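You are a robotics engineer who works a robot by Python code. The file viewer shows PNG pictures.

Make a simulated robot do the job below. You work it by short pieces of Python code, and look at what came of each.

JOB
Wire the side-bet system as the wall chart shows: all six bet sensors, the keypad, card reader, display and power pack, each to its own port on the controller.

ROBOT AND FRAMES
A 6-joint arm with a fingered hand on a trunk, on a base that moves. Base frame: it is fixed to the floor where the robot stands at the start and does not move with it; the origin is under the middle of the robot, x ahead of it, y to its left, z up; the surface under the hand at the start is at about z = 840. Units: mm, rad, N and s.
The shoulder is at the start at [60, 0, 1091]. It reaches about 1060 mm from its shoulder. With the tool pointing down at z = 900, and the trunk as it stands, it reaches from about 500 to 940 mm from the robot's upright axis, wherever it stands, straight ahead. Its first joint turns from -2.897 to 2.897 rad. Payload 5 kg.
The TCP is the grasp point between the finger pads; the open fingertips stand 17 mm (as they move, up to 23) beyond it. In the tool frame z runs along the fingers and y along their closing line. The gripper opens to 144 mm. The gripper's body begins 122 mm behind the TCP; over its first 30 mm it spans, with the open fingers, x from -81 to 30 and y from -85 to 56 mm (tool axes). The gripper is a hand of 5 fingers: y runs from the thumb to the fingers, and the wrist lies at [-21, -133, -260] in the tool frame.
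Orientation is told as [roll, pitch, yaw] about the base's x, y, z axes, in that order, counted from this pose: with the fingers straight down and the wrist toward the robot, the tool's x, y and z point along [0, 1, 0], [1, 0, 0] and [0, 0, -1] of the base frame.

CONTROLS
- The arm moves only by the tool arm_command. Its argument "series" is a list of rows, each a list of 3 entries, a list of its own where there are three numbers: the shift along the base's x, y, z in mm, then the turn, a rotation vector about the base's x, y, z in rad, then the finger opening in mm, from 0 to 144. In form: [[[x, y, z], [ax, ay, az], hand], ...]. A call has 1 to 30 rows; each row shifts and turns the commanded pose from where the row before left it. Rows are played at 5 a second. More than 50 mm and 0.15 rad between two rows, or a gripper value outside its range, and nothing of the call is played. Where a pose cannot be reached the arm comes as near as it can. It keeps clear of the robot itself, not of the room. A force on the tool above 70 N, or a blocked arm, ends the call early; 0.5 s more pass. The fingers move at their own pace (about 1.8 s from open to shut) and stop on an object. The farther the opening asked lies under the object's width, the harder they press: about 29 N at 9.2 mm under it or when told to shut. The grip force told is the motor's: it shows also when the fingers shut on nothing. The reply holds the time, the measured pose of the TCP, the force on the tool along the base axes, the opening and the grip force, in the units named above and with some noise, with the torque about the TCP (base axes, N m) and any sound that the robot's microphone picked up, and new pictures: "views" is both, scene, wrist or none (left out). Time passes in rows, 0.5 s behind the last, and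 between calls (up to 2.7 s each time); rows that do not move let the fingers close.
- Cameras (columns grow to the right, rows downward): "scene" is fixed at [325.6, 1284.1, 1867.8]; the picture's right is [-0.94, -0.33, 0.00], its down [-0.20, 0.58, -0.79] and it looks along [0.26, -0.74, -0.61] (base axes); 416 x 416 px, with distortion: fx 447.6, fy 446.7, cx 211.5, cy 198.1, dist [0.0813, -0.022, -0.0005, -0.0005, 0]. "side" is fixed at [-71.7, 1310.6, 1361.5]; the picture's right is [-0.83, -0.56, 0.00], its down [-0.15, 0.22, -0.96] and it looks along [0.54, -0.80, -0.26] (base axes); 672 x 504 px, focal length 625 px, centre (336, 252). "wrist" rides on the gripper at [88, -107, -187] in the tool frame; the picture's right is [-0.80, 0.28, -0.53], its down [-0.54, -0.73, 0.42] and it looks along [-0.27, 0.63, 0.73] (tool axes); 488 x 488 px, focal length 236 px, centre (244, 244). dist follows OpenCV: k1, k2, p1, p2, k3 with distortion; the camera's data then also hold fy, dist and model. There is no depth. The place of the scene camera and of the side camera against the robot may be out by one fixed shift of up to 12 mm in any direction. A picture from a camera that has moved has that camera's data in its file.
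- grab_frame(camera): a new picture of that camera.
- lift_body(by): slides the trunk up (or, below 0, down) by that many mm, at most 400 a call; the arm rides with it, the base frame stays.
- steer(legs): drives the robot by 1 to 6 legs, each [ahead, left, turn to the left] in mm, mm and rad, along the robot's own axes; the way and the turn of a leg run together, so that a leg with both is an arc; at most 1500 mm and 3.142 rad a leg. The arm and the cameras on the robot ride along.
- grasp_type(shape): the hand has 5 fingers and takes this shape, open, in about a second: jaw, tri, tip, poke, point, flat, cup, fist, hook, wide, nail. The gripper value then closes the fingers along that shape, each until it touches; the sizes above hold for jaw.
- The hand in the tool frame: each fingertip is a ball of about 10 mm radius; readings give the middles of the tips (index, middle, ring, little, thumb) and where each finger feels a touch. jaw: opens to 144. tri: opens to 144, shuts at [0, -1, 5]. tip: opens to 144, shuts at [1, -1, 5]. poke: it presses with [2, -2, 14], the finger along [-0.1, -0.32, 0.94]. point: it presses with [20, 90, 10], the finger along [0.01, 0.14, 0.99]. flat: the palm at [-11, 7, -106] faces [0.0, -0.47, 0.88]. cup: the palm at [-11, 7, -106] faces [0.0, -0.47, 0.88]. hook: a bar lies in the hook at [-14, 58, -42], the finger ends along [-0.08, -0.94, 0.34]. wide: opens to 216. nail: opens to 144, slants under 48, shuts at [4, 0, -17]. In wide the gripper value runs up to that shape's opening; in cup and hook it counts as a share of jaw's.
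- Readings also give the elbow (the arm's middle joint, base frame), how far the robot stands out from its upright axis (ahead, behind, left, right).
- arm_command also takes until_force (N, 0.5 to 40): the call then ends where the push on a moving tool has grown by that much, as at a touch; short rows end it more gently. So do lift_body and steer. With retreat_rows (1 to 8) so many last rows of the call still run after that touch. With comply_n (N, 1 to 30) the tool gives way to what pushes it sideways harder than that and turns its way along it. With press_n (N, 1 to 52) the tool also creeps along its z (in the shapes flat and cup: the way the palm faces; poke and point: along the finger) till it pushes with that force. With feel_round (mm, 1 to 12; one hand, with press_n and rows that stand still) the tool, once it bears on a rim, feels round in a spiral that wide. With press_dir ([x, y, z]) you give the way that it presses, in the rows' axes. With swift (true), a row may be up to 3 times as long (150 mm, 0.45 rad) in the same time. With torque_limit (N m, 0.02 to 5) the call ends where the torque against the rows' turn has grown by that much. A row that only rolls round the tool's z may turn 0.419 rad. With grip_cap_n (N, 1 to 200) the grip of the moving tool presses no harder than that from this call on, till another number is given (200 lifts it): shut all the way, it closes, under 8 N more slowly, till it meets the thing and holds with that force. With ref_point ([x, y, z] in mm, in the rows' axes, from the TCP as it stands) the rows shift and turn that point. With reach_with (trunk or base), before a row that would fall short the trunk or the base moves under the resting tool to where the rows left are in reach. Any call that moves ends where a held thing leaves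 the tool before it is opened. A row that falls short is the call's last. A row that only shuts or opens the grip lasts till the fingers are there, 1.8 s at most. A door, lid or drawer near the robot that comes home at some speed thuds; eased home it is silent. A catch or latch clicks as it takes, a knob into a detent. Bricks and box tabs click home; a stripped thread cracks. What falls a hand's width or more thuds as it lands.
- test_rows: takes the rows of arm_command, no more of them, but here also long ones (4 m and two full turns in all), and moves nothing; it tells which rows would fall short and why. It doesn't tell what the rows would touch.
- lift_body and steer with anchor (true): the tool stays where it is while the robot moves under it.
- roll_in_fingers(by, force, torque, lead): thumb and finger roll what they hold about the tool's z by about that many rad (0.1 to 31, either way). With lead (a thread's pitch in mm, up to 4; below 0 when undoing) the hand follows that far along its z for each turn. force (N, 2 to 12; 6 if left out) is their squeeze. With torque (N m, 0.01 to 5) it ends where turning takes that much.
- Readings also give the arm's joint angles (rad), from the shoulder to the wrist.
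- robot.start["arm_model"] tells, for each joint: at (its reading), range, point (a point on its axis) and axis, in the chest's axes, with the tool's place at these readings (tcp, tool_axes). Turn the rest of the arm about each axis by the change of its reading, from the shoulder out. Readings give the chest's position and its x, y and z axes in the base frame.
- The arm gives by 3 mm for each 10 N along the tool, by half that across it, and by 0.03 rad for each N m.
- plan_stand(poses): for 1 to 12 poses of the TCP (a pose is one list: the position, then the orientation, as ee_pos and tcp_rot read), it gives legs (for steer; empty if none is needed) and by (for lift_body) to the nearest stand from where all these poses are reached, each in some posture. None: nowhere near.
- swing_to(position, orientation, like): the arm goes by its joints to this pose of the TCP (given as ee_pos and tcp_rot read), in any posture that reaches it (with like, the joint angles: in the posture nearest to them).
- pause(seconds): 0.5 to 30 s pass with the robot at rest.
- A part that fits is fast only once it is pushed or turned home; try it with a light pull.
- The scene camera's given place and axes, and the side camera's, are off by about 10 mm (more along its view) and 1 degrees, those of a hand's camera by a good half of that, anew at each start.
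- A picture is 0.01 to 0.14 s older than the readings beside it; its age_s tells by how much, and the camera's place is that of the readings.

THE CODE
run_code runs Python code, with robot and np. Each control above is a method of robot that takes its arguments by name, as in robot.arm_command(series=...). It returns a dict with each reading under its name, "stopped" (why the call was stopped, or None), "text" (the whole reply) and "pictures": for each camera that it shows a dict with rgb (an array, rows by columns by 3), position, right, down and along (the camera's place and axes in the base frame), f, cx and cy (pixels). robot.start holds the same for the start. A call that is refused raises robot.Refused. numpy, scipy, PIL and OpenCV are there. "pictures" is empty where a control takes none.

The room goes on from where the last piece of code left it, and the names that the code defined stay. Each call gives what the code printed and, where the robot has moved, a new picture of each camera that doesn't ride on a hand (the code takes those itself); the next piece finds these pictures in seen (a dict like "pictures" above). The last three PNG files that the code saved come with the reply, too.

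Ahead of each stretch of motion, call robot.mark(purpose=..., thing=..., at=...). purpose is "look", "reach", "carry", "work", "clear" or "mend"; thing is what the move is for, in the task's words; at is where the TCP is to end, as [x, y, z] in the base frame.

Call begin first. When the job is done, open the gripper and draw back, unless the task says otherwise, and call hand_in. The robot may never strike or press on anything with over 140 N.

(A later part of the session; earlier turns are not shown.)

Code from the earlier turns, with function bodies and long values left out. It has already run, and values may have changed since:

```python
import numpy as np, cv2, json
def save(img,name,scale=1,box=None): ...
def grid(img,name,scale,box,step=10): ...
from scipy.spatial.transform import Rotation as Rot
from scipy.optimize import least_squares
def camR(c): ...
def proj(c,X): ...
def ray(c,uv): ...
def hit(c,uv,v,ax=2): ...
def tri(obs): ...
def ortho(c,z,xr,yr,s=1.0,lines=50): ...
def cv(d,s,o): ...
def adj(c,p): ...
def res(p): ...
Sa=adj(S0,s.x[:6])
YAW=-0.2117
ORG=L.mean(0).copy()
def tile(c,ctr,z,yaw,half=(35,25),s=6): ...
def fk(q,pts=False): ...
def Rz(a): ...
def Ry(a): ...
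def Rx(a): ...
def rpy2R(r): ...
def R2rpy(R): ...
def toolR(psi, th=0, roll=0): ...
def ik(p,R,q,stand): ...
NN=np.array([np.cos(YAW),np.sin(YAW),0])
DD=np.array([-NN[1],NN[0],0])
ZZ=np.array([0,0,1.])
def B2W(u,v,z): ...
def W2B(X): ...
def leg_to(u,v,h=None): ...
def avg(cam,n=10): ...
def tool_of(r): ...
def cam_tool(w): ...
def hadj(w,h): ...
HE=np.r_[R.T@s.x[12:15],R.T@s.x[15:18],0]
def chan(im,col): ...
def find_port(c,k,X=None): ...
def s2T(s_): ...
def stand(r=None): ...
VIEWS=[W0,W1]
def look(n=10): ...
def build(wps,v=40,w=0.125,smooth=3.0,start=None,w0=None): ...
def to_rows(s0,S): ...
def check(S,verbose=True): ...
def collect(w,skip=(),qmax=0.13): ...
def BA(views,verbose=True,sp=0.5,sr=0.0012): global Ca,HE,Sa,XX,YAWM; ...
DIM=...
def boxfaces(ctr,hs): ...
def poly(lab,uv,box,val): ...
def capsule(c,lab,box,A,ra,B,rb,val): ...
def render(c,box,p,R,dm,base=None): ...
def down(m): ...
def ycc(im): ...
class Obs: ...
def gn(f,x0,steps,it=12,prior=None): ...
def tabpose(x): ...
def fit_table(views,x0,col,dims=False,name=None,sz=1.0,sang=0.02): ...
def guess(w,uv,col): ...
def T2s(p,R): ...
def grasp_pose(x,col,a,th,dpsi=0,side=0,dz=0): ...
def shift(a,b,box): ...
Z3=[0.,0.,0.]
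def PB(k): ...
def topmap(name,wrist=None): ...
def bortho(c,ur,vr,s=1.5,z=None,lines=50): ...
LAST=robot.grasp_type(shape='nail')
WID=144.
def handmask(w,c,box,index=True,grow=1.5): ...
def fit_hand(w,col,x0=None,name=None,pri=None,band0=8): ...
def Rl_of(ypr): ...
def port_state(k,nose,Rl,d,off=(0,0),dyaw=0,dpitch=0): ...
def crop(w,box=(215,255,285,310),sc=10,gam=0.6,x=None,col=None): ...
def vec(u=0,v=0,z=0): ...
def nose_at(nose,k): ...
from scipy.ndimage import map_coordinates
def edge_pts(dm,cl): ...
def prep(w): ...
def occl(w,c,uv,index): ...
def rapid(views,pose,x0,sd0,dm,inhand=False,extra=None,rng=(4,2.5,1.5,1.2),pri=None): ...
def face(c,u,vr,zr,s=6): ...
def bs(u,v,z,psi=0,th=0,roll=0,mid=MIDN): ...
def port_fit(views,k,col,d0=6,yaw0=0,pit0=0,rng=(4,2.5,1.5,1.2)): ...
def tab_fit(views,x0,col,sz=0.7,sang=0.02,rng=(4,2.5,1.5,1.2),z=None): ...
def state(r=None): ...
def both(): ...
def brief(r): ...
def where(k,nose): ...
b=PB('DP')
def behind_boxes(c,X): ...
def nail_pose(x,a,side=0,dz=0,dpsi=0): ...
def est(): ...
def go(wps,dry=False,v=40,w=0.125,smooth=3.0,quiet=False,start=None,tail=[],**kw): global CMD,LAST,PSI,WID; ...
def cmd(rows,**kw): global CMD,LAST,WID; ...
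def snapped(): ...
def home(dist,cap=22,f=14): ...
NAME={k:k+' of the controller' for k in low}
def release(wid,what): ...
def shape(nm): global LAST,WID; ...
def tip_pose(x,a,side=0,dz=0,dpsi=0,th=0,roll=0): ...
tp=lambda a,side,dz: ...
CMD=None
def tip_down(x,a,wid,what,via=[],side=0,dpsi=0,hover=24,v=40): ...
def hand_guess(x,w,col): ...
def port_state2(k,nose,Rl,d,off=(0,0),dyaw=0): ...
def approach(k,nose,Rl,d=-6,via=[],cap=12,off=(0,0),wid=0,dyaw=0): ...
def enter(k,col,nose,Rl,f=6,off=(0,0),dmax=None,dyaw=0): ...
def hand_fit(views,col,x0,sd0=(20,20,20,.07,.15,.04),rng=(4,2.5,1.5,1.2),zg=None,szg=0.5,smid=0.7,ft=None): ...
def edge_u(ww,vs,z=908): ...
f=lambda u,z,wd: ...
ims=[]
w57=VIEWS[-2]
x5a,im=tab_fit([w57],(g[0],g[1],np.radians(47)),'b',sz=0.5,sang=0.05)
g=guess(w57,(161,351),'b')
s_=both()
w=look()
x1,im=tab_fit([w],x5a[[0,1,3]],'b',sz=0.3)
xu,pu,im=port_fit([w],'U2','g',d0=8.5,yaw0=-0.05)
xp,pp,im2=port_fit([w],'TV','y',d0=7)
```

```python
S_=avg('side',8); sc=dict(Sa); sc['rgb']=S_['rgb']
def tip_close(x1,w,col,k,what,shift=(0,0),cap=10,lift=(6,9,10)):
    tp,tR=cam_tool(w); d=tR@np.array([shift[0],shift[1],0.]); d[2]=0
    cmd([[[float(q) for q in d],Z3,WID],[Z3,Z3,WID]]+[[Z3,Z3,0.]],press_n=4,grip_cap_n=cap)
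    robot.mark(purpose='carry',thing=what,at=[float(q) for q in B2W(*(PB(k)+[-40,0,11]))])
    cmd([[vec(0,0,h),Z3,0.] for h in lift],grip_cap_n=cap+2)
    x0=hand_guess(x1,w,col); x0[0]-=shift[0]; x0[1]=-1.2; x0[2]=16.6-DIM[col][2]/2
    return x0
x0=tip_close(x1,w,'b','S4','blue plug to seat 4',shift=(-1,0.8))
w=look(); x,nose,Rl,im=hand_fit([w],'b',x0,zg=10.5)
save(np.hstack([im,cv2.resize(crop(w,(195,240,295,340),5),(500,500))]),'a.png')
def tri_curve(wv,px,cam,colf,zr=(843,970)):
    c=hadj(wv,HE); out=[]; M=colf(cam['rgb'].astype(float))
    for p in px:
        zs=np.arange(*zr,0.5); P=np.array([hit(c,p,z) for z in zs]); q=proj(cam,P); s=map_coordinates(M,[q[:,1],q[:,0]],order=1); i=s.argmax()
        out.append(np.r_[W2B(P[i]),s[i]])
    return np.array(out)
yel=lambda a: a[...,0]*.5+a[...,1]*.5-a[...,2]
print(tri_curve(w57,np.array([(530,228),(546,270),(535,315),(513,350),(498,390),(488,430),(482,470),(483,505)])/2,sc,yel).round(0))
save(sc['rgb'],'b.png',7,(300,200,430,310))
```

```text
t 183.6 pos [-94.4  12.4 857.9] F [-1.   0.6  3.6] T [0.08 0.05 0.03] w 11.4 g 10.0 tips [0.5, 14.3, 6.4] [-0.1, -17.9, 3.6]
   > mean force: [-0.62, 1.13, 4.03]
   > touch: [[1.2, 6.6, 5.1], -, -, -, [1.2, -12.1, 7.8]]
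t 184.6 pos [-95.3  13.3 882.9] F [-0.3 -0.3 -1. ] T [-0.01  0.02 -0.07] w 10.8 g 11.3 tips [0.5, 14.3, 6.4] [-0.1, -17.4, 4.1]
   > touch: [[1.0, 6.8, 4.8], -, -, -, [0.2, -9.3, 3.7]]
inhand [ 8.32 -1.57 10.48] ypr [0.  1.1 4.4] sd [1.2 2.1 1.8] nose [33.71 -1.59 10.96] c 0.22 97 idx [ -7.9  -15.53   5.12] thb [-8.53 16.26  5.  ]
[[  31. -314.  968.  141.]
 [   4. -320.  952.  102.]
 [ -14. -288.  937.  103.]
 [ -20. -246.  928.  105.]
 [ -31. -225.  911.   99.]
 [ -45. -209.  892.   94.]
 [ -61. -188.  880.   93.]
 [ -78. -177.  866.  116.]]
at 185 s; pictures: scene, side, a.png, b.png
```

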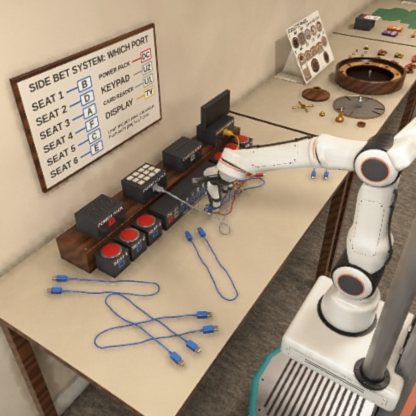

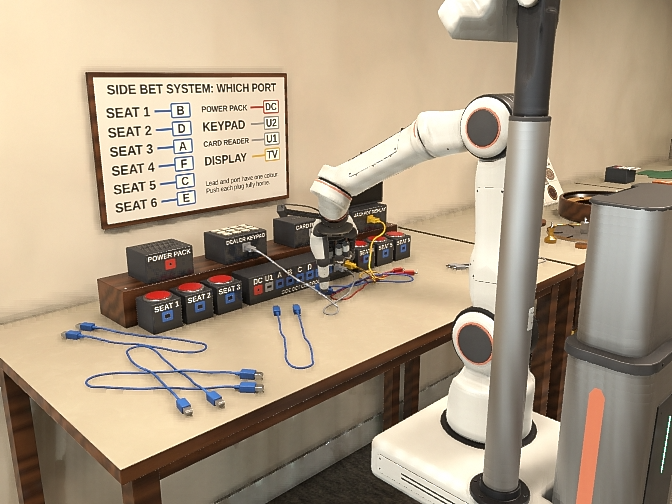

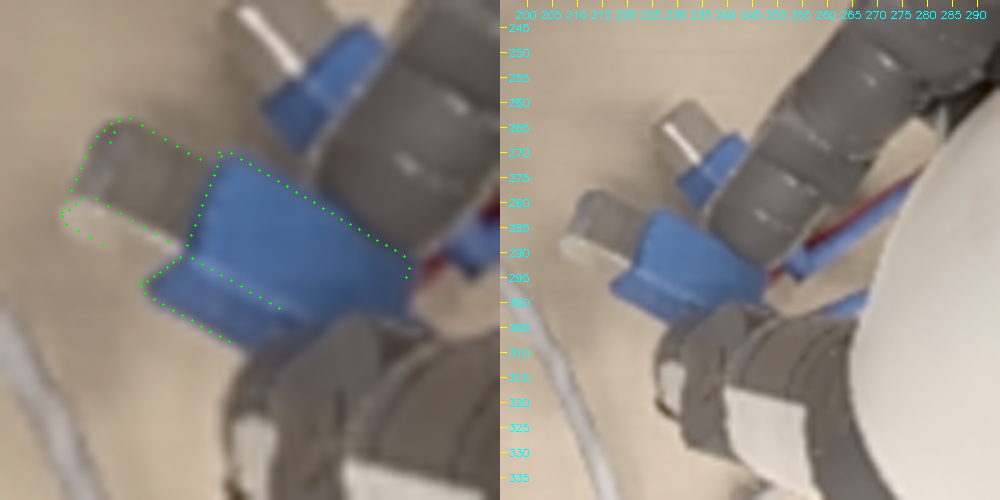

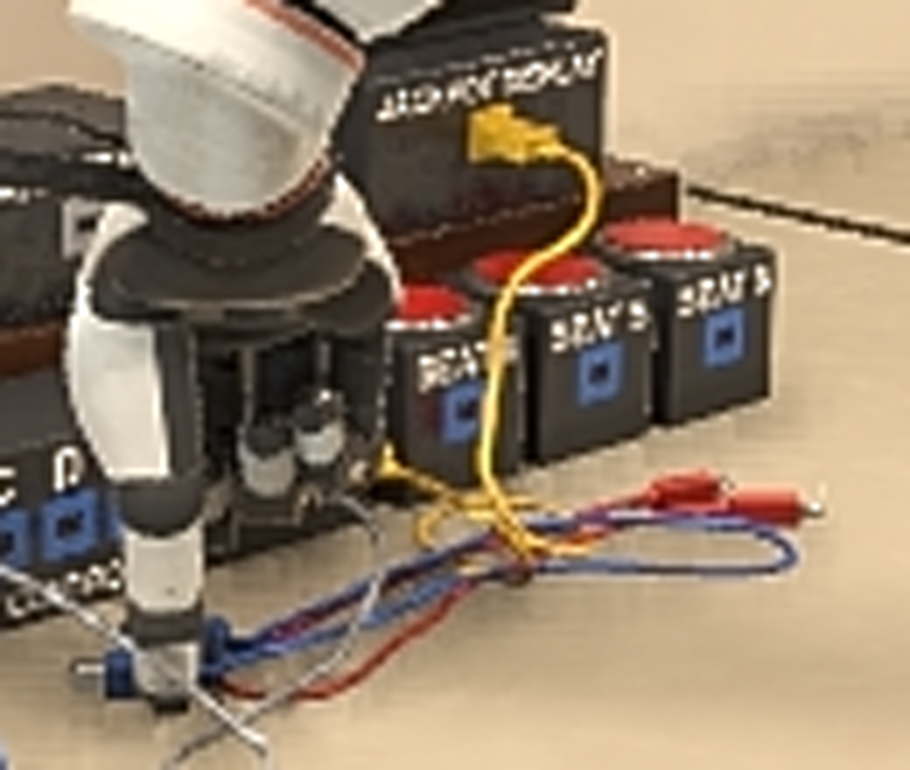

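```python
t=port_state('S4',nose,Rl,-45); print(t,np.degrees(t[3:]))
go([(-130,-30,902,np.radians(35),0,-0.03,0),(-160,-150,902,np.radians(12),0,-0.04,0),(-135,-236,892,0,0,-0.05,0),(t[0],t[1],t[2]+1,*t[3:],0,25)],w=0.11,grip_cap_n=12)
w=look(); x,nose,Rl,im=hand_fit([w],'b',x,zg=10.5)
save(np.hstack([im,cv2.resize(crop(w,(185,220,325,360),4),(500,500))]),'a.png'); print(both(),where('S4',nose))
save(w['rgb'],'b.png',2)
```

```text
[ -86.19 -234.99  885.87   -0.      0.02   -0.08] [-0.03  1.09 -4.35]
rows 13 ikerr 0.0 margins [2.51 1.36 0.47 1.73 1.64 1.72] min|j6| 0.83 maxstep 0.08 end [ 0.33  0.29  0.    1.67 -1.14  1.22  1.28]
t 187.7 pos [ -86.2 -234.4  885.8] F [-0.3  0.3 -0.1] T [-0.    0.01  0.03] w 11.0 g 11.7 tips [0.5, 14.3, 6.4] [-0.1, -17.4, 4.1]
   > touch: [[1.7, 6.5, 5.1], -, -, -, [0.3, -9.5, 3.2]]
   err [ 0.98 -0.82 -0.47] [-0.1 -0.1  0. ]
inhand [ 8.29 -1.72 10.51] ypr [0.5 0.9 4.5] sd [1.2 2.2 1.9] nose [33.69 -1.94 10.92] c 0.2 94 idx [ -8.   -15.6    5.22] thb [-8.36 16.19  5.04]
[ -85.21 -235.81  886.4    -0.      0.02   -0.08] [-44.06  -0.52   0.46]
at 188 s; pictures: scene, side, a.png, b.png
```

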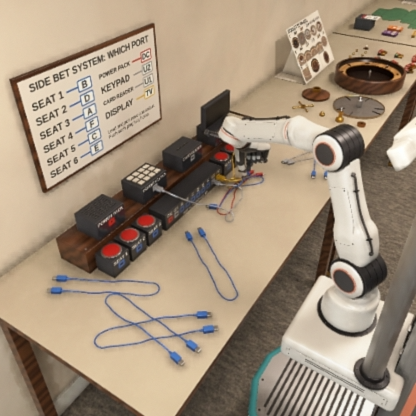

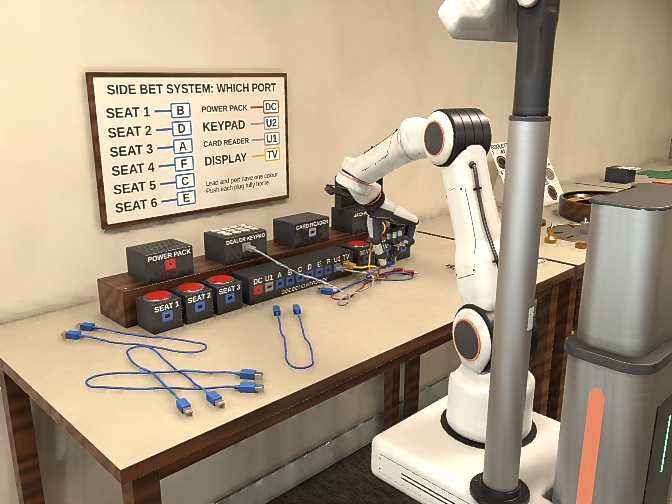

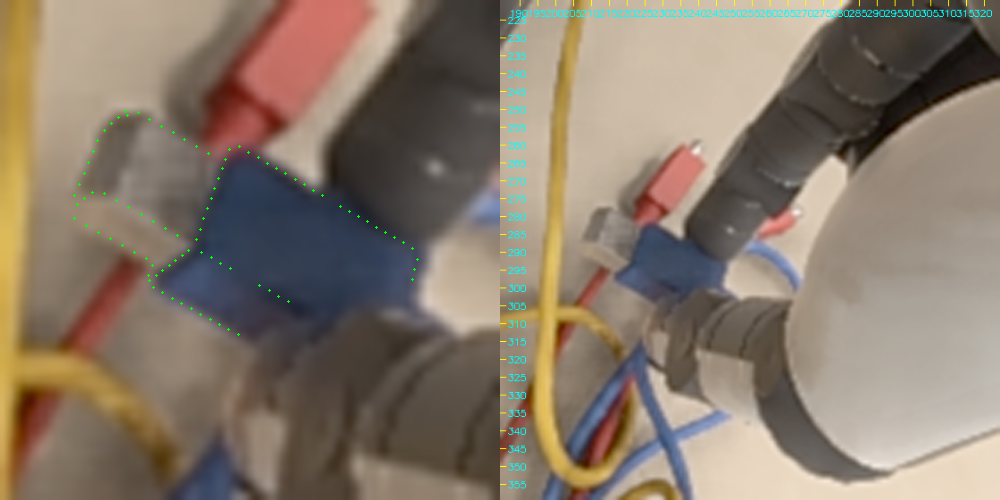

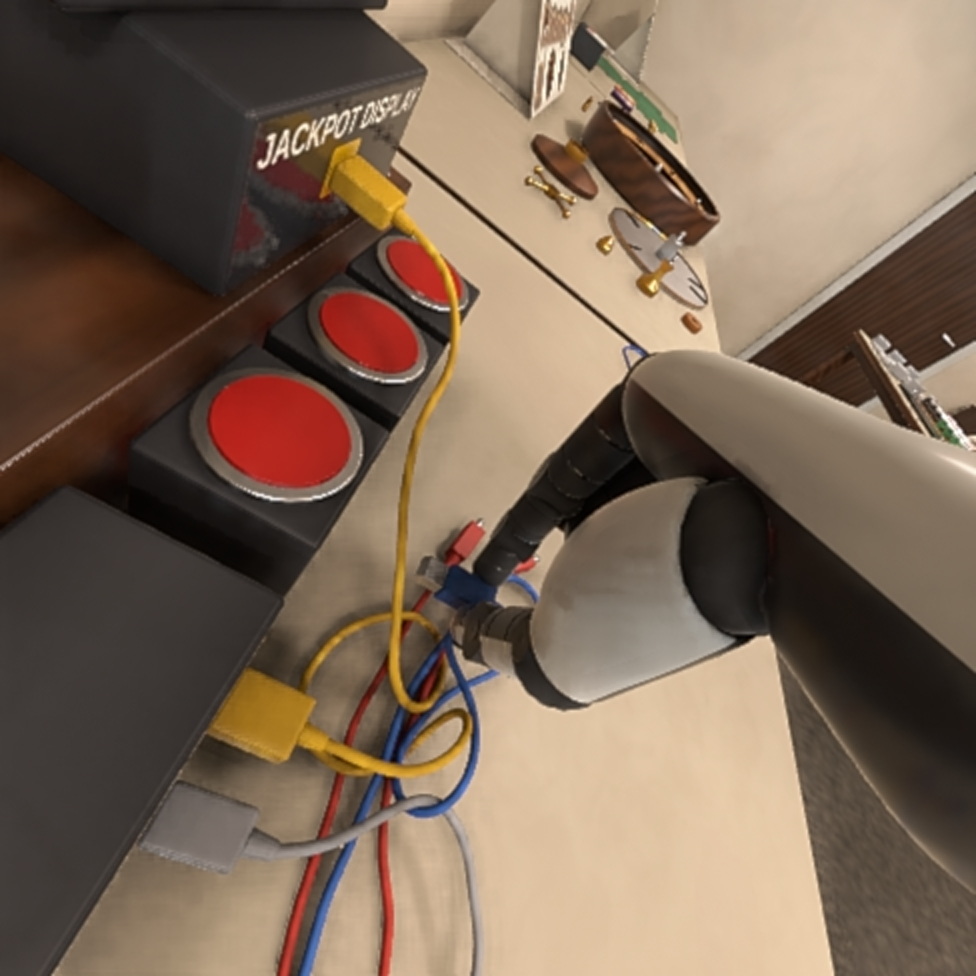

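```python
x[5]=np.radians(3.3); Rl=Rl_of(x[3:])
approach('S4',nose,Rl,d=-7,cap=12,off=(0.4,0))
w=look(); x3,nose3,Rl3,im=hand_fit([w],'b',x,zg=10.5); print(where('S4',nose3))
save(np.hstack([im,cv2.resize(crop(w,(175,220,315,360),4),(500,500))]),'a.png')
S=avg('side',6); save(S['rgb'],'b.png',8,(325,215,425,300))
```

```text
rows 5 ikerr 0.0 margins [2.53 1.66 0.92 1.73 1.58 1.74] min|j6| 1.24 maxstep 0.05 end [ 0.32  0.4   0.    1.53 -1.12  1.29  1.23]
t 189.4 pos [ -48.1 -235.1  886.2] F [-1.3  0.2  0.3] T [-0.03  0.01  0.02] w 11.0 g 11.9 tips [0.5, 14.3, 6.4] [-0.1, -17.4, 4.1]
   > touch: [[1.3, 7.0, 5.2], -, -, -, [0.0, -8.4, 3.4]]
   err [ 0.89 -1.21  0.13] [-0.1  0.1 -0.4]
   nose [-6.1  -0.91  0.17]
inhand [ 7.37 -1.5  10.9 ] ypr [-2.8  2.9  4.8] sd [1.3 2.3 1.9] nose [32.71 -0.25 12.17] c 0.15 72 idx [ -6.3  -15.71   5.51] thb [-8.57 15.99  5.06]
[-7.08 -2.68 -0.98]
at 189 s; pictures: scene, side, a.png, b.png
```

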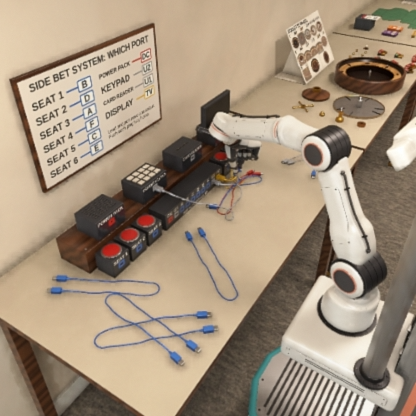

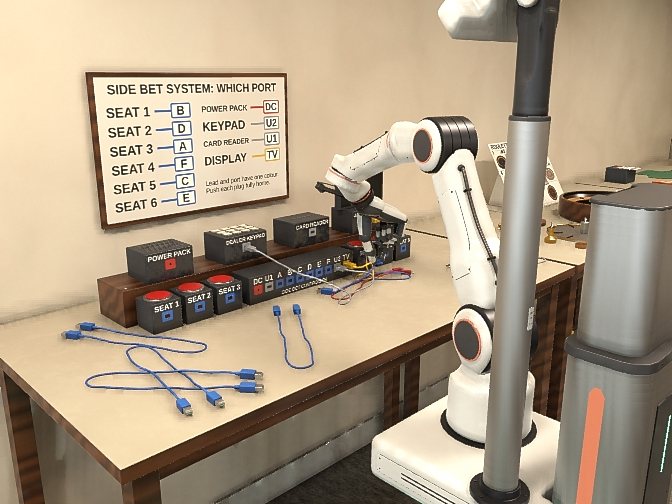

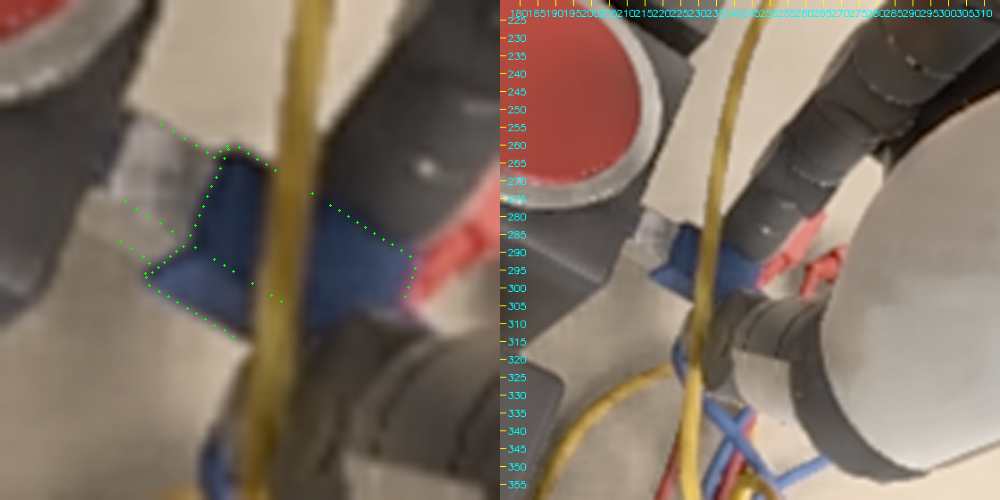

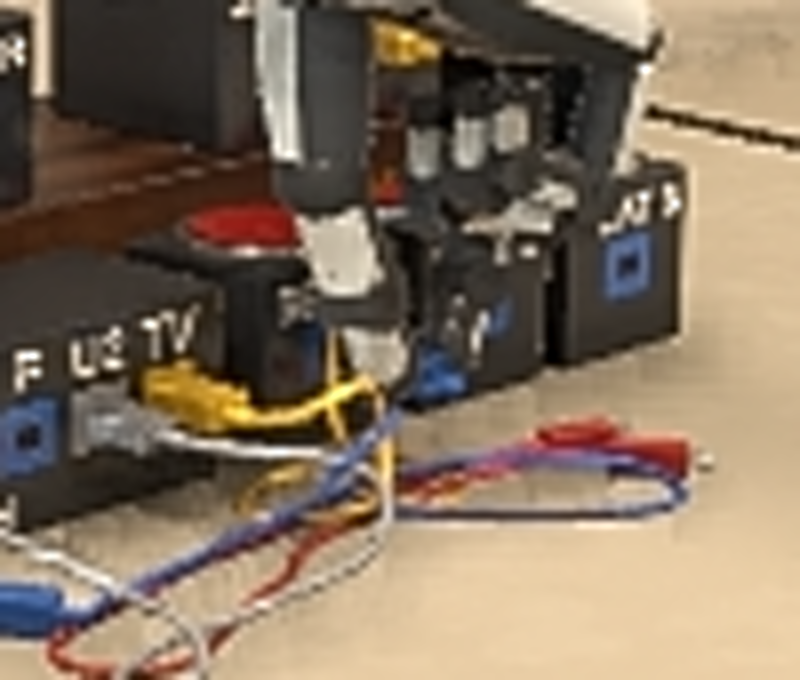

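```python
x=x3.copy(); x[4]=np.radians(2.0); x[5]=np.radians(3.5); Rl=Rl_of(x[3:]); nose=x[:3]+Rl[:,0]*25.4; print(nose)
def enter(k,col,nose,Rl,f=6,off=(0,0),dmax=None,dyaw=0,d0=-4,**kw):
    robot.mark(purpose='work',thing='push the plug into port '+NAME[k],at=[float(x) for x in B2W(*port_state(k,nose,Rl,DIM[col][3]-1)[:3])])
    go([(*port_state(k,nose,Rl,d0,off,dyaw),0,3),(*port_state(k,nose,Rl,DIM[col][3]+1 if dmax is None else dmax,off,dyaw),0,2)],smooth=0.5,until_force=f,quiet=True,**kw)
    d=where(k,nose); print('   nose',d); return d
d=enter('S4','b',nose,Rl,f=6,off=(0.8,0),d0=-5,grip_cap_n=16)
w=look(); x4,nose4,Rl4,im=hand_fit([w],'b',x,zg=10.5); print(where('S4',nose4))
save(np.hstack([im,cv2.resize(crop(w,(185,240,285,340),5),(500,500))]),'a.png')
```

```text
[32.72 -0.25 11.78]
t 191.5 pos [ -40.1 -236.   886. ] F [-2.9 -1.6 -0.4] T [-0.01  0.05 -0.01] w 10.9 g 15.9 tips [0.5, 14.3, 6.4] [-3.2, -15.0, 3.9]
   > touch: [[0.6, 8.6, 5.4], -, -, -, [-1.0, -8.2, 3.4]]
   > stopped in row 8: the force on the tool changed by as much as was asked; the commanded pose now lies on the row's line, as far along as the tool got
   nose [ 0.31 -1.28  0.1 ]
inhand [ 5.47 -1.55 11.35] ypr [3.2 5.5 5.7] sd [1.3 2.3 1.8] nose [30.72 -2.96 13.78] c 0.16 70 idx [ -6.3  -15.03   5.9 ] thb [-8.58 14.51  5.25]
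[-1.76  1.2  -2.12]
at 192 s; pictures: scene, side, a.png
```

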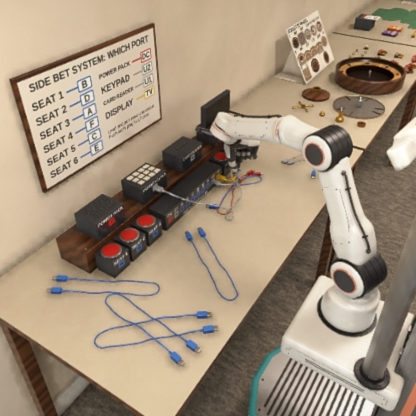

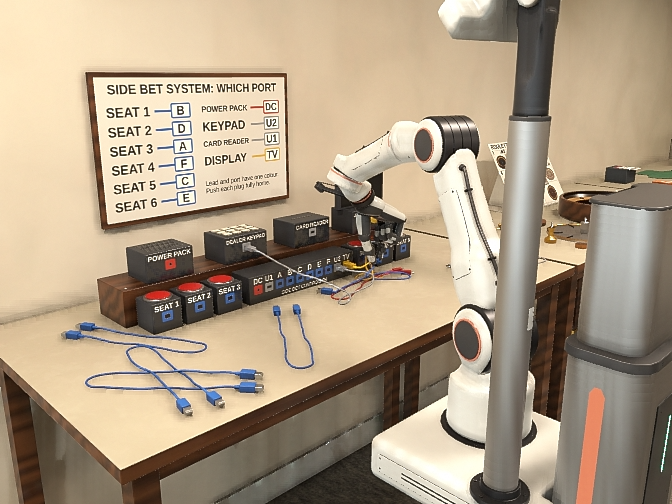

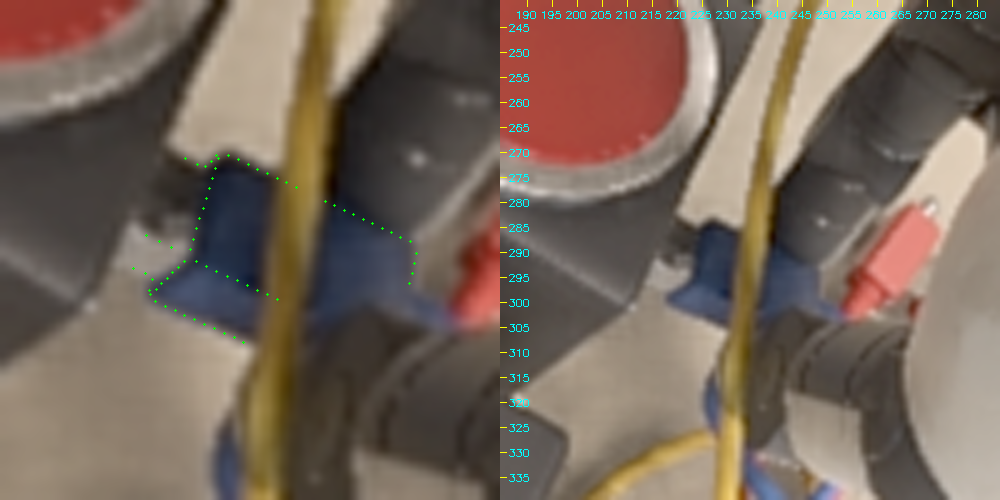

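```python
ims=[];ims2=[]
for ww in (VIEWS[-2],VIEWS[-1]):
    c=dict(hadj(ww,HE)); c['rgb']=(255*(ww['rgb']/255.)**.55).astype(np.uint8)
    ims.append(bortho(c,(-55,0),(-262,-206),s=11,z=879.5,lines=5))
    ims2.append(bortho(c,(-20,70),(-280,-170),s=6,z=908,lines=10))
save(np.hstack(ims),'a.png'); save(np.hstack(ims2),'b.png'); print(PB('S4'))
```

```text
[  -7.28 -234.21  875.46]
at 192 s; pictures: a.png, b.png
```

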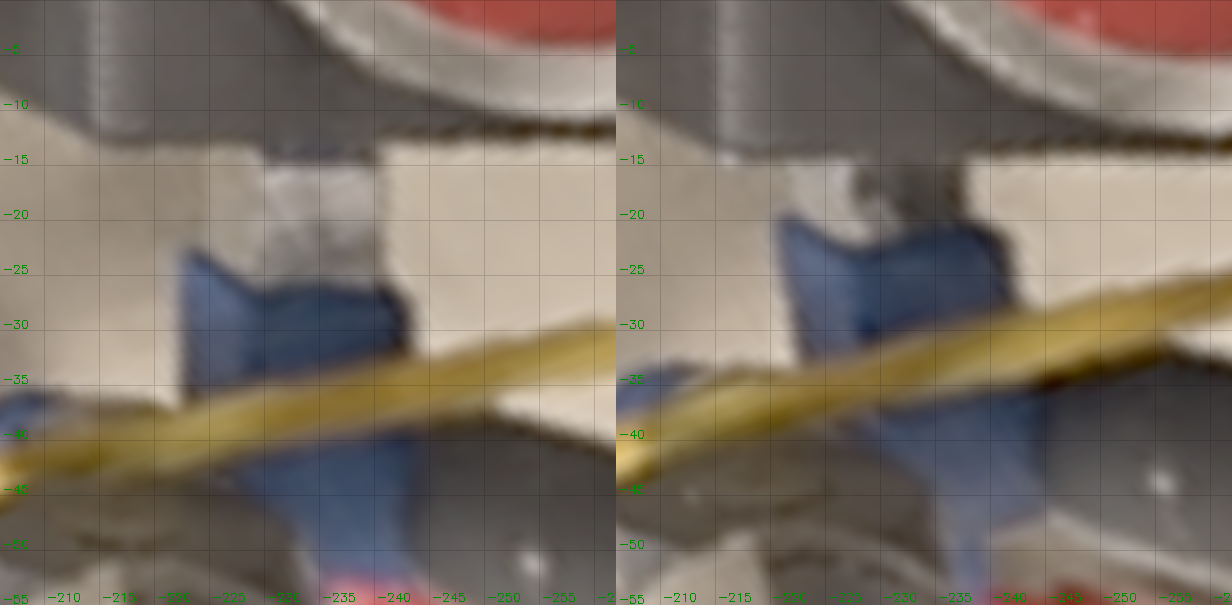

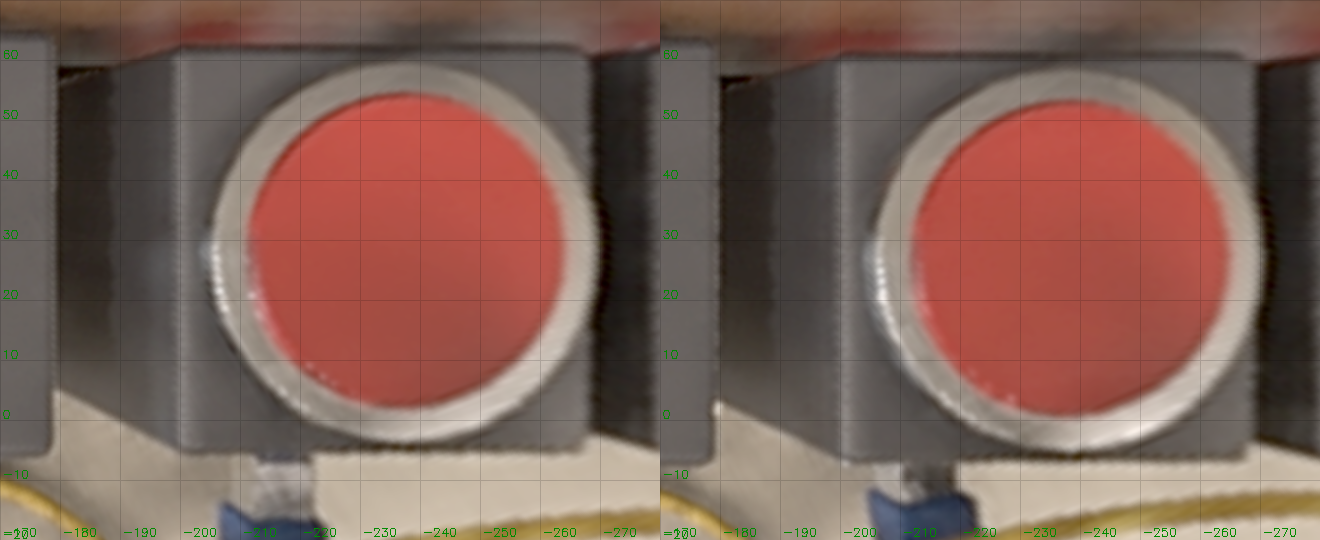

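```python
cmd([[vec(-2),Z3,0.],[vec(-1.5),Z3,0.]])
w=look(); x5,nose5,Rl5,im=hand_fit([w],'b',x4,zg=10.5); print(where('S4',nose5))
c=dict(hadj(w,HE)); c['rgb']=(255*(w['rgb']/255.)**.55).astype(np.uint8)
save(np.hstack([im,cv2.resize(bortho(c,(-55,0),(-262,-207),s=11,z=879.5,lines=5),(500,500))]),'a.png'); save(w['rgb'],'b.png',2)
print(edge_u(w,[-205,-245,-255,-262]))
```

```text
t 192.4 pos [ -41.6 -232.6  885.7] F [-0.4  0.  -0.5] T [ 0.01 -0.03  0.  ] w 10.9 g 15.7 tips [0.5, 14.3, 6.4] [-2.5, -17.2, 4.4]
   > touch: [[-0.5, 8.0, 4.8], -, -, -, [-2.0, -7.4, 4.2]]
inhand [ 6.22 -1.88 10.95] ypr [2.4 3.8 4.5] sd [1.3 2.4 1.7] nose [31.54 -2.95 12.65] c 0.15 67 idx [ -6.69 -15.55   5.35] thb [-8.49 16.1   4.75]
[-1.58  4.38 -1.19]
[-5.6 -5.4 -5.3 -5.3]
at 192 s; pictures: scene, side, a.png, b.png
```

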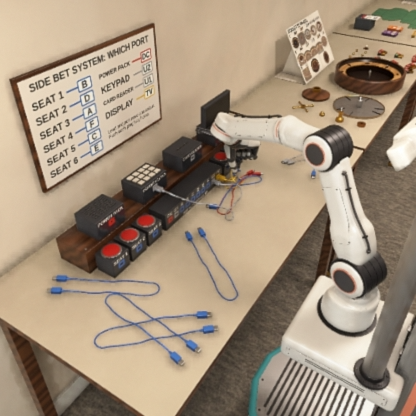

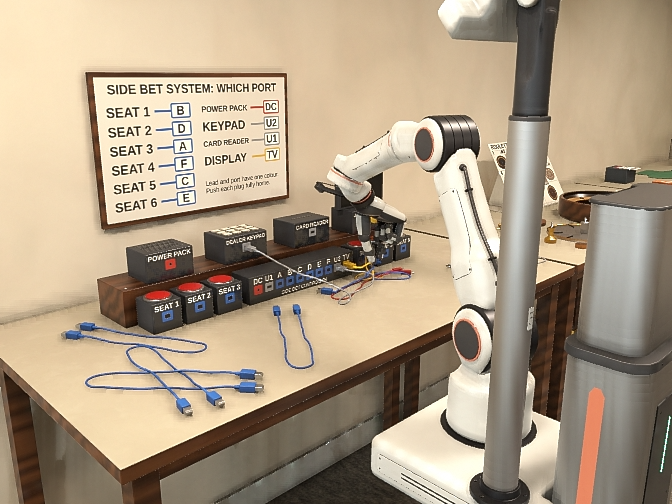

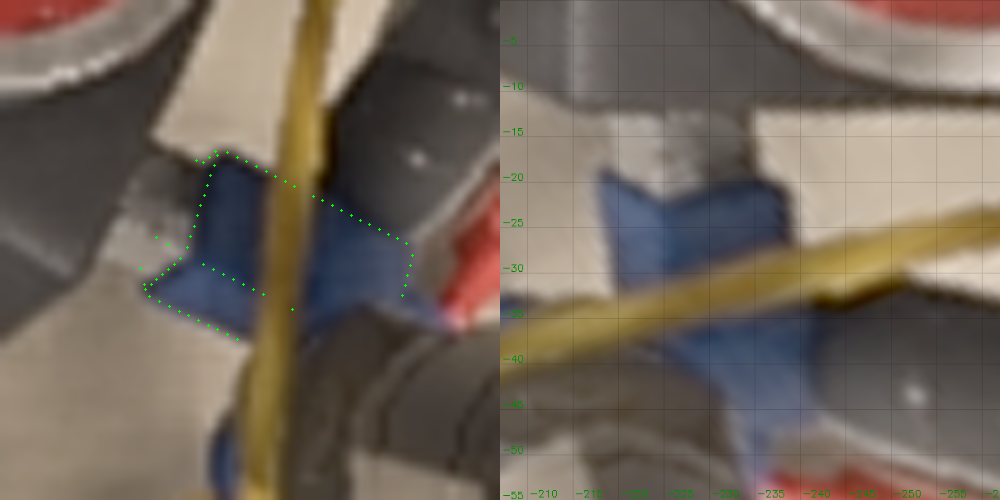

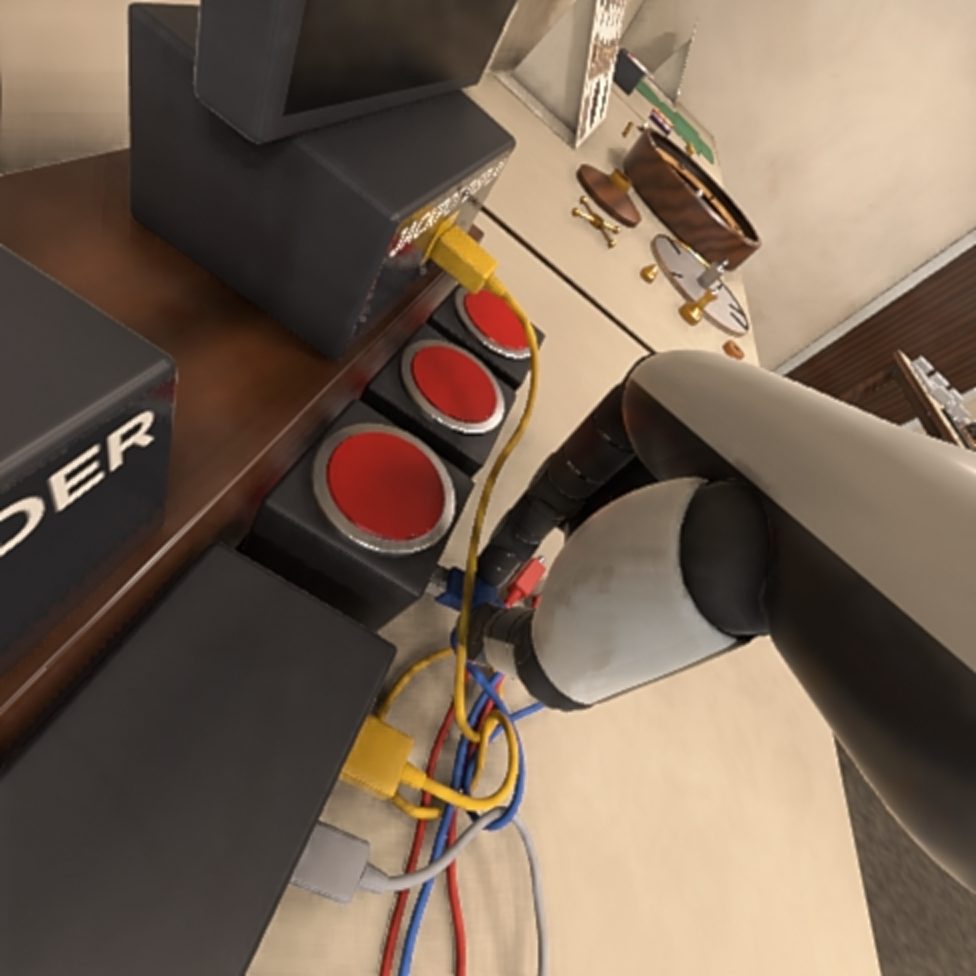

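```python
import time
def disc(w,k,z=914.,R0=26.4):
    c=hadj(w,HE); a=w['rgb'].astype(float); M=(a[...,0]-0.5*(a[...,1]+a[...,2]))
    ctr=PB(k)[:2]+[35,0]
    for it in range(2):
        an=np.linspace(0,2*np.pi,120,endpoint=False); rs=np.arange(R0-5,R0+5,0.1); pts=[]
        for t in an:
            P=ORG+(ctr[0]+rs*np.cos(t))[:,None]*NN+(ctr[1]+rs*np.sin(t))[:,None]*DD+z*ZZ
            if ((P-c['position'])@c['along']).min()<20: continue
            q=proj(c,P)
            if q.min()<2 or q.max()>485: continue
            pr=map_coordinates(M,[q[:,1],q[:,0]],order=1); hi=pr[:10].mean(); lo=pr[-10:].mean()
            if hi<45 or lo>30: continue
            i=np.argmax(pr<(hi+lo)/2); pts.append([ctr[0]+rs[i]*np.cos(t),ctr[1]+rs[i]*np.sin(t)])
        if len(pts)<40: return None
        pts=np.array(pts); so=least_squares(lambda p:np.hypot(*(pts-p[:2]).T)-p[2],[*ctr,R0],loss='cauchy',f_scale=.25); ctr=so.x[:2]
    return np.r_[ctr-PB(k)[:2],so.x[2],len(pts),np.std(so.fun)]
for i in list(range(48,58))+[-4,-3,-2,-1]:
    ww=VIEWS[i]; print(i,W2B(ww['position']).round(),disc(ww,'S4'),disc(ww,'S5'))
```

```text
48 [  -3.  -43. 1075.] [ 34.78   1.14  25.64 120.     0.25] [ 34.59   1.15  25.95 116.     0.43]
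49 [  -3.  -43. 1075.] [ 34.78   1.13  25.64 120.     0.25] [ 34.53   1.1   25.95 113.     0.44]
50 [  15.  -35. 1076.] [ 33.74   1.03  25.5  120.     0.28] [ 33.51   1.4   25.85 107.     0.39]
51 [  20.  -34. 1078.] [ 34.8    0.36  25.55 120.     0.26] [ 34.36   0.65  25.98 120.     0.44]
52 [  23.  -35. 1076.] [ 33.31   0.92  25.45 120.     0.28] [ 33.01   1.31  25.85 112.     0.42]
53 [  32.  -37. 1076.] [ 35.22  -0.75  25.55 120.     0.38] [ 35.15  -0.61  26.01 120.     0.36]
54 [   5.  -26. 1103.] [ 35.03   1.56  25.59 120.     0.27] [ 35.13   1.75  25.7  120.     0.28]
55 [  56.  -15. 1067.] [ 34.09   0.07  25.55 120.     0.35] [ 33.75   0.3   26.03 118.     0.51]
56 [  46.   -9. 1066.] [ 33.75   1.76  25.48 120.     0.44] [33.87  0.53 25.19 93.    0.74]
57 [ -31.   44. 1111.] [ 34.4    0.64  25.92 120.     0.36] [ 34.64   0.66  26.15 102.     0.37]
-4 [  -0. -115. 1067.] [ 36.04   0.15  25.6  120.     0.19] [ 35.98   0.01  25.6  120.     0.31]
-3 [  38. -117. 1067.] [ 35.69   0.77  25.43 120.     0.36] [ 35.68   0.35  25.45 120.     0.28]
-2 [  36. -113. 1069.] [ 34.18   0.32  25.77 120.     0.4 ] [ 34.2   -0.52  25.51 120.     0.3 ]
-1 [  36. -110. 1069.] [ 36.11   1.19  25.49 120.     0.27] [ 35.85   0.78  25.52 120.     0.27]
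at 192 s; pictures: none, as the robot has not moved
```

```python
def vbias(w,k):
    ks=[k] if k[0]=='S' else ['S4','S3']
    for kk in ks:
        d=disc(w,kk)
        if d is not None and d[3]>70: return np.array([d[0]-34.1,d[1]-0.55])
def vwhere(w,k,nose,b):
    p,R=cam_tool(w); return W2B(p+R@nose)-PB(k)-[b[0],b[1],0]
def venter(w,k,col,nose,Rl,b,off=(0,0),dyaw=0,d0=-3.5,f=6,dmax=None,**kw):
    global CMD
    robot.mark(purpose='work',thing='push the plug into port '+NAME[k],at=[float(x) for x in B2W(*port_state(k,nose,Rl,DIM[col][3]-1)[:3])])
    o=(off[0]+b[1],off[1]); s0=T2s(*cam_tool(w)); dmax=DIM[col][3]+1 if dmax is None else dmax
    go([(*port_state(k,nose,Rl,d0+b[0],o,dyaw),0,2.5),(*port_state(k,nose,Rl,dmax+b[0],o,dyaw),0,2)],start=s0,smooth=0.5,w=0.05,until_force=f,quiet=True,**kw)
def insp(k,col,x,zg,nm='a.png'):
    global w,b
    w=look(); x,nose,Rl,im=hand_fit([w],col,x,zg=zg); b=vbias(w,k); p,R=cam_tool(w); e=Rot.from_matrix(Rz(YAW).T@R@Rl).as_euler('ZYX')
    print('   bias',b,'nose',vwhere(w,k,nose,b),'plug ypr',np.degrees(e).round(1))
    c=dict(hadj(w,HE)); c['rgb']=(255*(w['rgb']/255.)**.55).astype(np.uint8); P=PB(k)
    o=bortho(c,(P[0]-60+b[0],P[0]+b[0]),(P[1]-30+b[1],P[1]+30+b[1]),s=500/60,z=P[2]+DIM[col][5]/2,lines=1000)[:500,:500].copy()
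    for sg in(-1,1): q=int(250+sg*DIM[col][4]/2*500/60); cv2.line(o,(q,0),(q,150),(0,255,0),1)
    save(np.hstack([im,o]),nm); return x,nose,Rl
b=vbias(w,'S4'); print(b,vwhere(w,'S4',nose5,b))
venter(w,'S4','b',nose5,Rl5,b,off=(0,-0.3),dyaw=-0.015,d0=-4)
x,nose,Rl=insp('S4','b',x5,10.5)
```

```text
[2.01 0.64] [-3.15  3.84 -1.2 ]
t 194.4 pos [ -40.8 -234.6  885.5] F [-3.3 -0.8  0.3] T [0.02 0.05 0.03] w 10.9 g 16.3 tips [0.5, 14.3, 6.4] [-3.1, -15.8, 3.7]
   > touch: [[-0.3, 7.9, 5.1], -, -, -, [-1.9, -8.0, 3.9]]
   > stopped in row 8: the force on the tool changed by as much as was asked; the commanded pose now lies on the row's line, as far along as the tool got
inhand [ 5.34 -1.99 11.17] ypr [4.9 4.4 6.1] sd [1.4 2.5 1.9] nose [30.57 -4.15 13.12] c 0.18 62 idx [ -6.55 -15.27   5.94] thb [-7.78 15.13  5.32]
   bias [ 0.44 -0.52] nose [-2.35  0.54 -0.83] plug ypr [1.3 0.9 1.4]
at 194 s; pictures: scene, side, a.png
```

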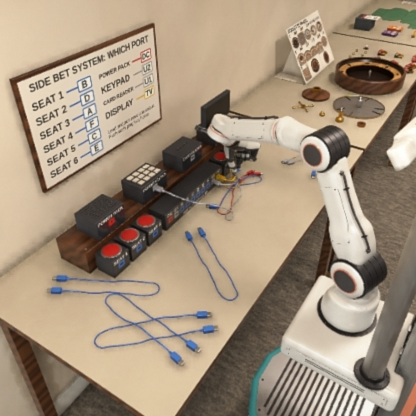

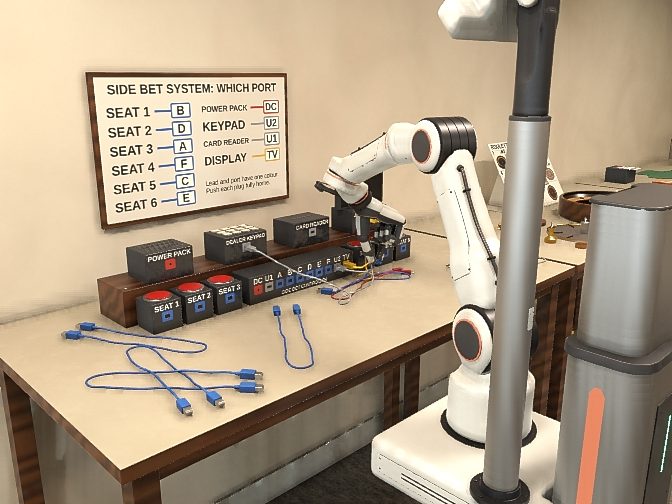

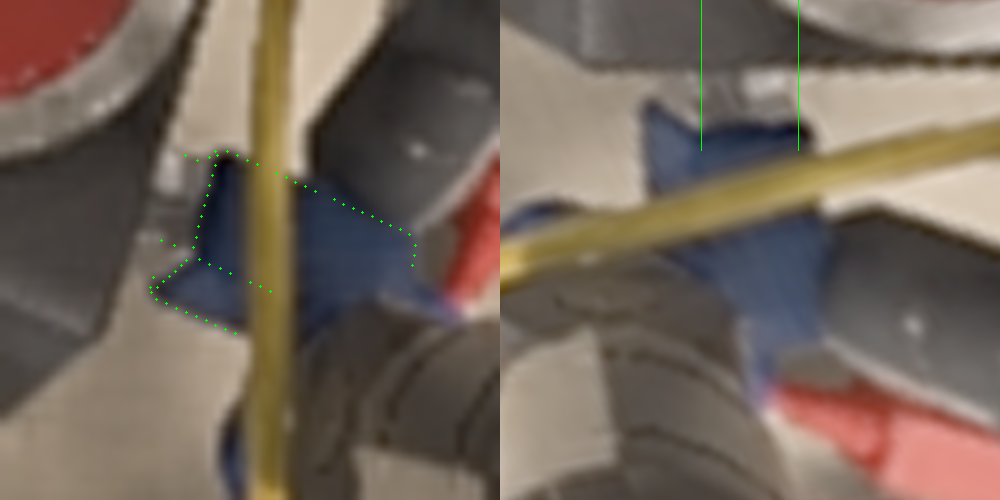

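```python
print(np.degrees(T2s(*cam_tool(w))[3:]), np.degrees(state(LAST)[3:]))
def model_lines(w,x,col):
    tp,tR=cam_tool(w); p,R=tp+tR@x[:3],tR@Rl_of(x[3:]); dm=DIM[col]; L=[]
    for ctr,hs in((np.zeros(3),dm[:3]/2),(np.array([dm[0]/2+dm[3]/2,0,0]),dm[3:6]/2)):
        for ax in range(3):
            o=[a for a in range(3) if a!=ax]
            for s1 in(-1,1):
                for s2 in(-1,1):
                    a=np.zeros(3); a[o[0]]=s1; a[o[1]]=s2; bb=a.copy(); a[ax]=-1; bb[ax]=1
                    L.append([p+R@(ctr+a*hs),p+R@(ctr+bb*hs)])
    return np.array(L)
def ov(w,x,col,box=(205,265,265,315),sc=16,gam=.5):
    im=crop(w,box,sc,gam); c=hadj(w,HE); o=im.copy()
    for a in model_lines(w,x,col):
        q=(proj(c,a)-box[:2]+.5)*sc; cv2.line(o,tuple(np.round(q[0]).astype(int)),tuple(np.round(q[1]).astype(int)),(0,255,0),1,cv2.LINE_AA)
    return o
save(ov(w,x,'b'),'a.png')
save(crop(VIEWS[59],(15,295,165,400),7,.8),'b.png'); save(crop(VIEWS[59],(130,190,260,230),8,.8),'c.png')
```

```text
[-3.56  3.93 -4.41] [-3.58  3.9  -4.41]
at 194 s; pictures: a.png, b.png, c.png
```

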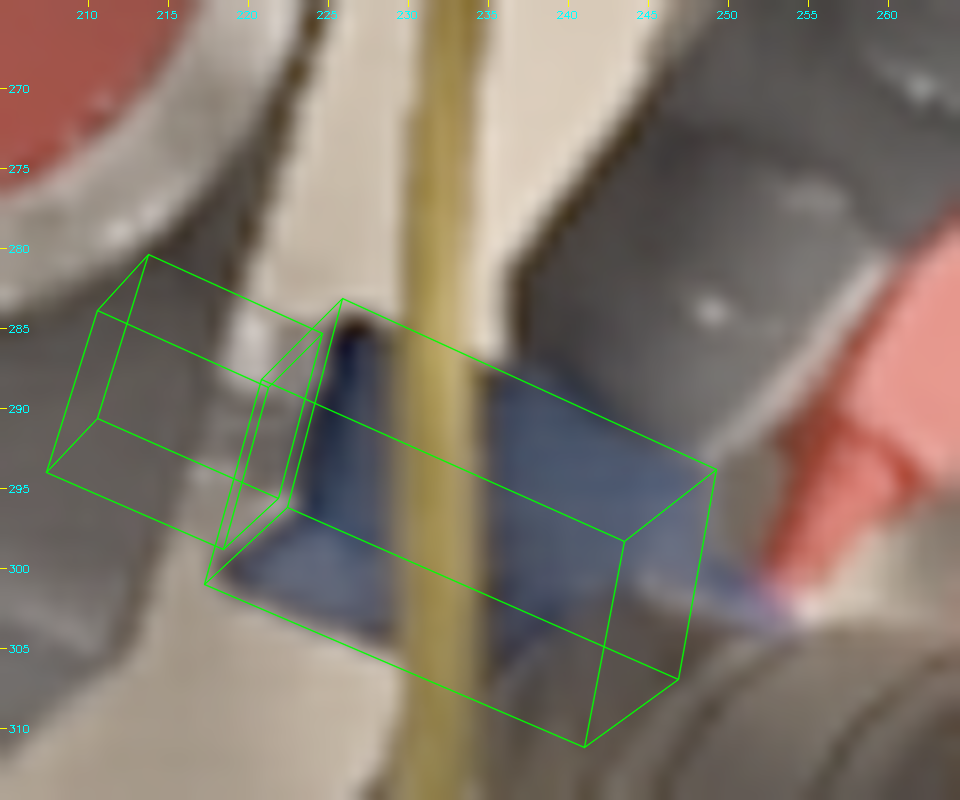

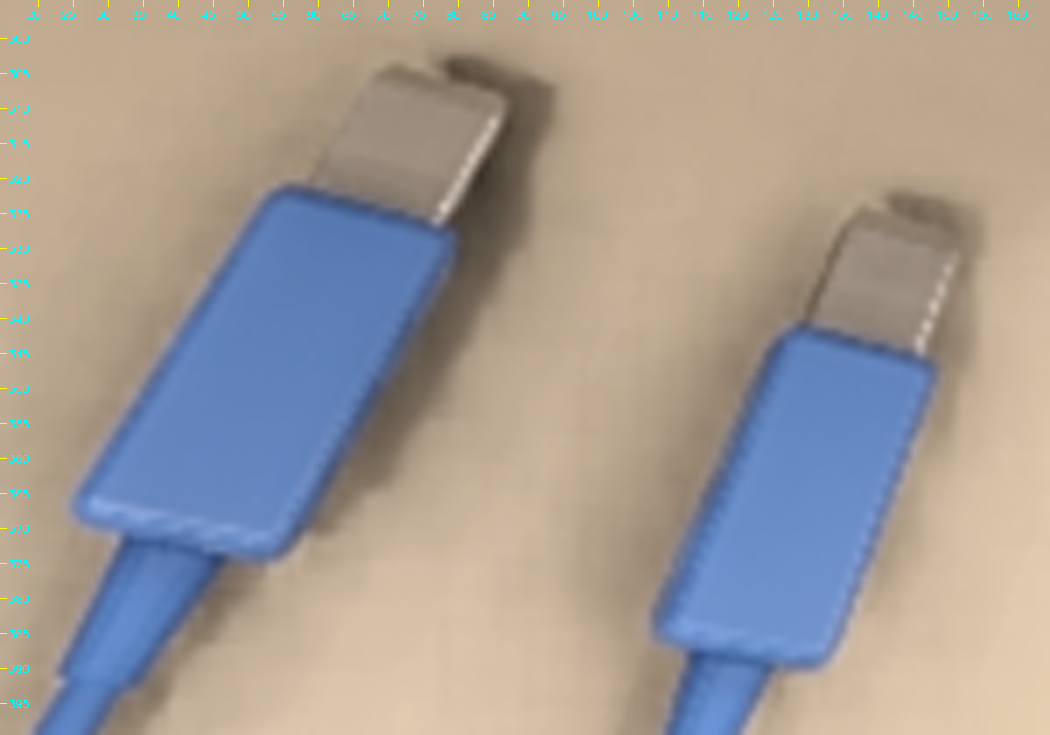

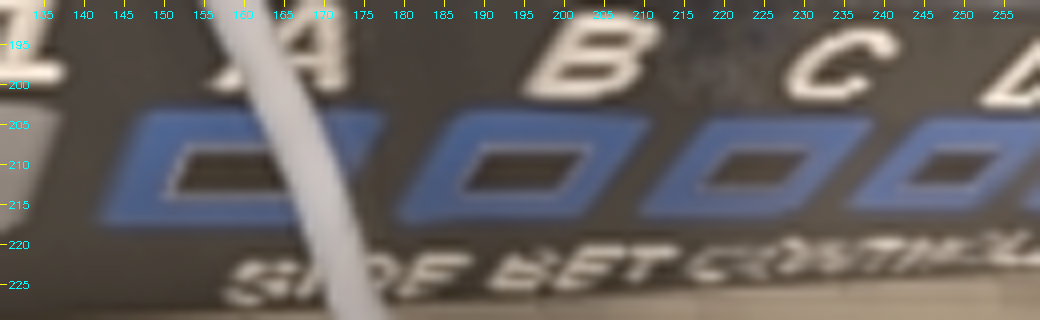

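```python
p,R=cam_tool(w); rp=[float(q) for q in R@nose]
cmd([[vec(-1.5,-0.7,-0.5),[0,0,-0.035],0.],[vec(0,-0.8,-0.8),[0,0,-0.035],0.]],ref_point=rp,grip_cap_n=18)
cmd([[Z3,Z3,0.]]*3,press_n=3,press_dir=vec(1),feel_round=3)
x[3]+=0.05
x,nose,Rl=insp('S4','b',x,9.8)
save(ov(w,x,'b'),'b.png')
```

```text
t 195.1 pos [ -41.1 -233.1  884.5] F [-2.5  0.2 -0.2] T [0.03 0.01 0.  ] w 10.2 g 17.5 tips [0.8, 14.1, 5.2] [-3.2, -15.7, 4.4]
   > touch: [[1.2, 7.8, 5.0], -, -, -, [-0.5, -7.9, 3.9]]
t 212.0 pos [ -41.3 -238.4  882.5] F [0.4 0.4 0.1] T [ 0.04 -0.    0.02] w 9.5 g 18.4 tips [0.8, 14.1, 5.2] [-3.2, -15.7, 4.4]
   > mean force: [-1.03, 0.34, -0.03]
   > touch: [[1.9, 7.5, 5.6], -, -, -, [-1.0, -9.0, 4.6]]
   > the tool went since the first touch: [-0.5, -3.6, -0.6]
inhand [ 5.06 -2.2  10.99] ypr [6.8 8.8 3.5] sd [1.6 3.1 2. ] nose [29.98 -5.15 14.88] c 0.24 50 idx [ -6.96 -15.36   5.73] thb [-7.54 14.69  4.61]
   bias [1.28 0.41] nose [-2.97 -3.86 -4.6 ] plug ypr [-1.   5.5 -1.4]
at 212 s; pictures: scene, side, a.png, b.png
```

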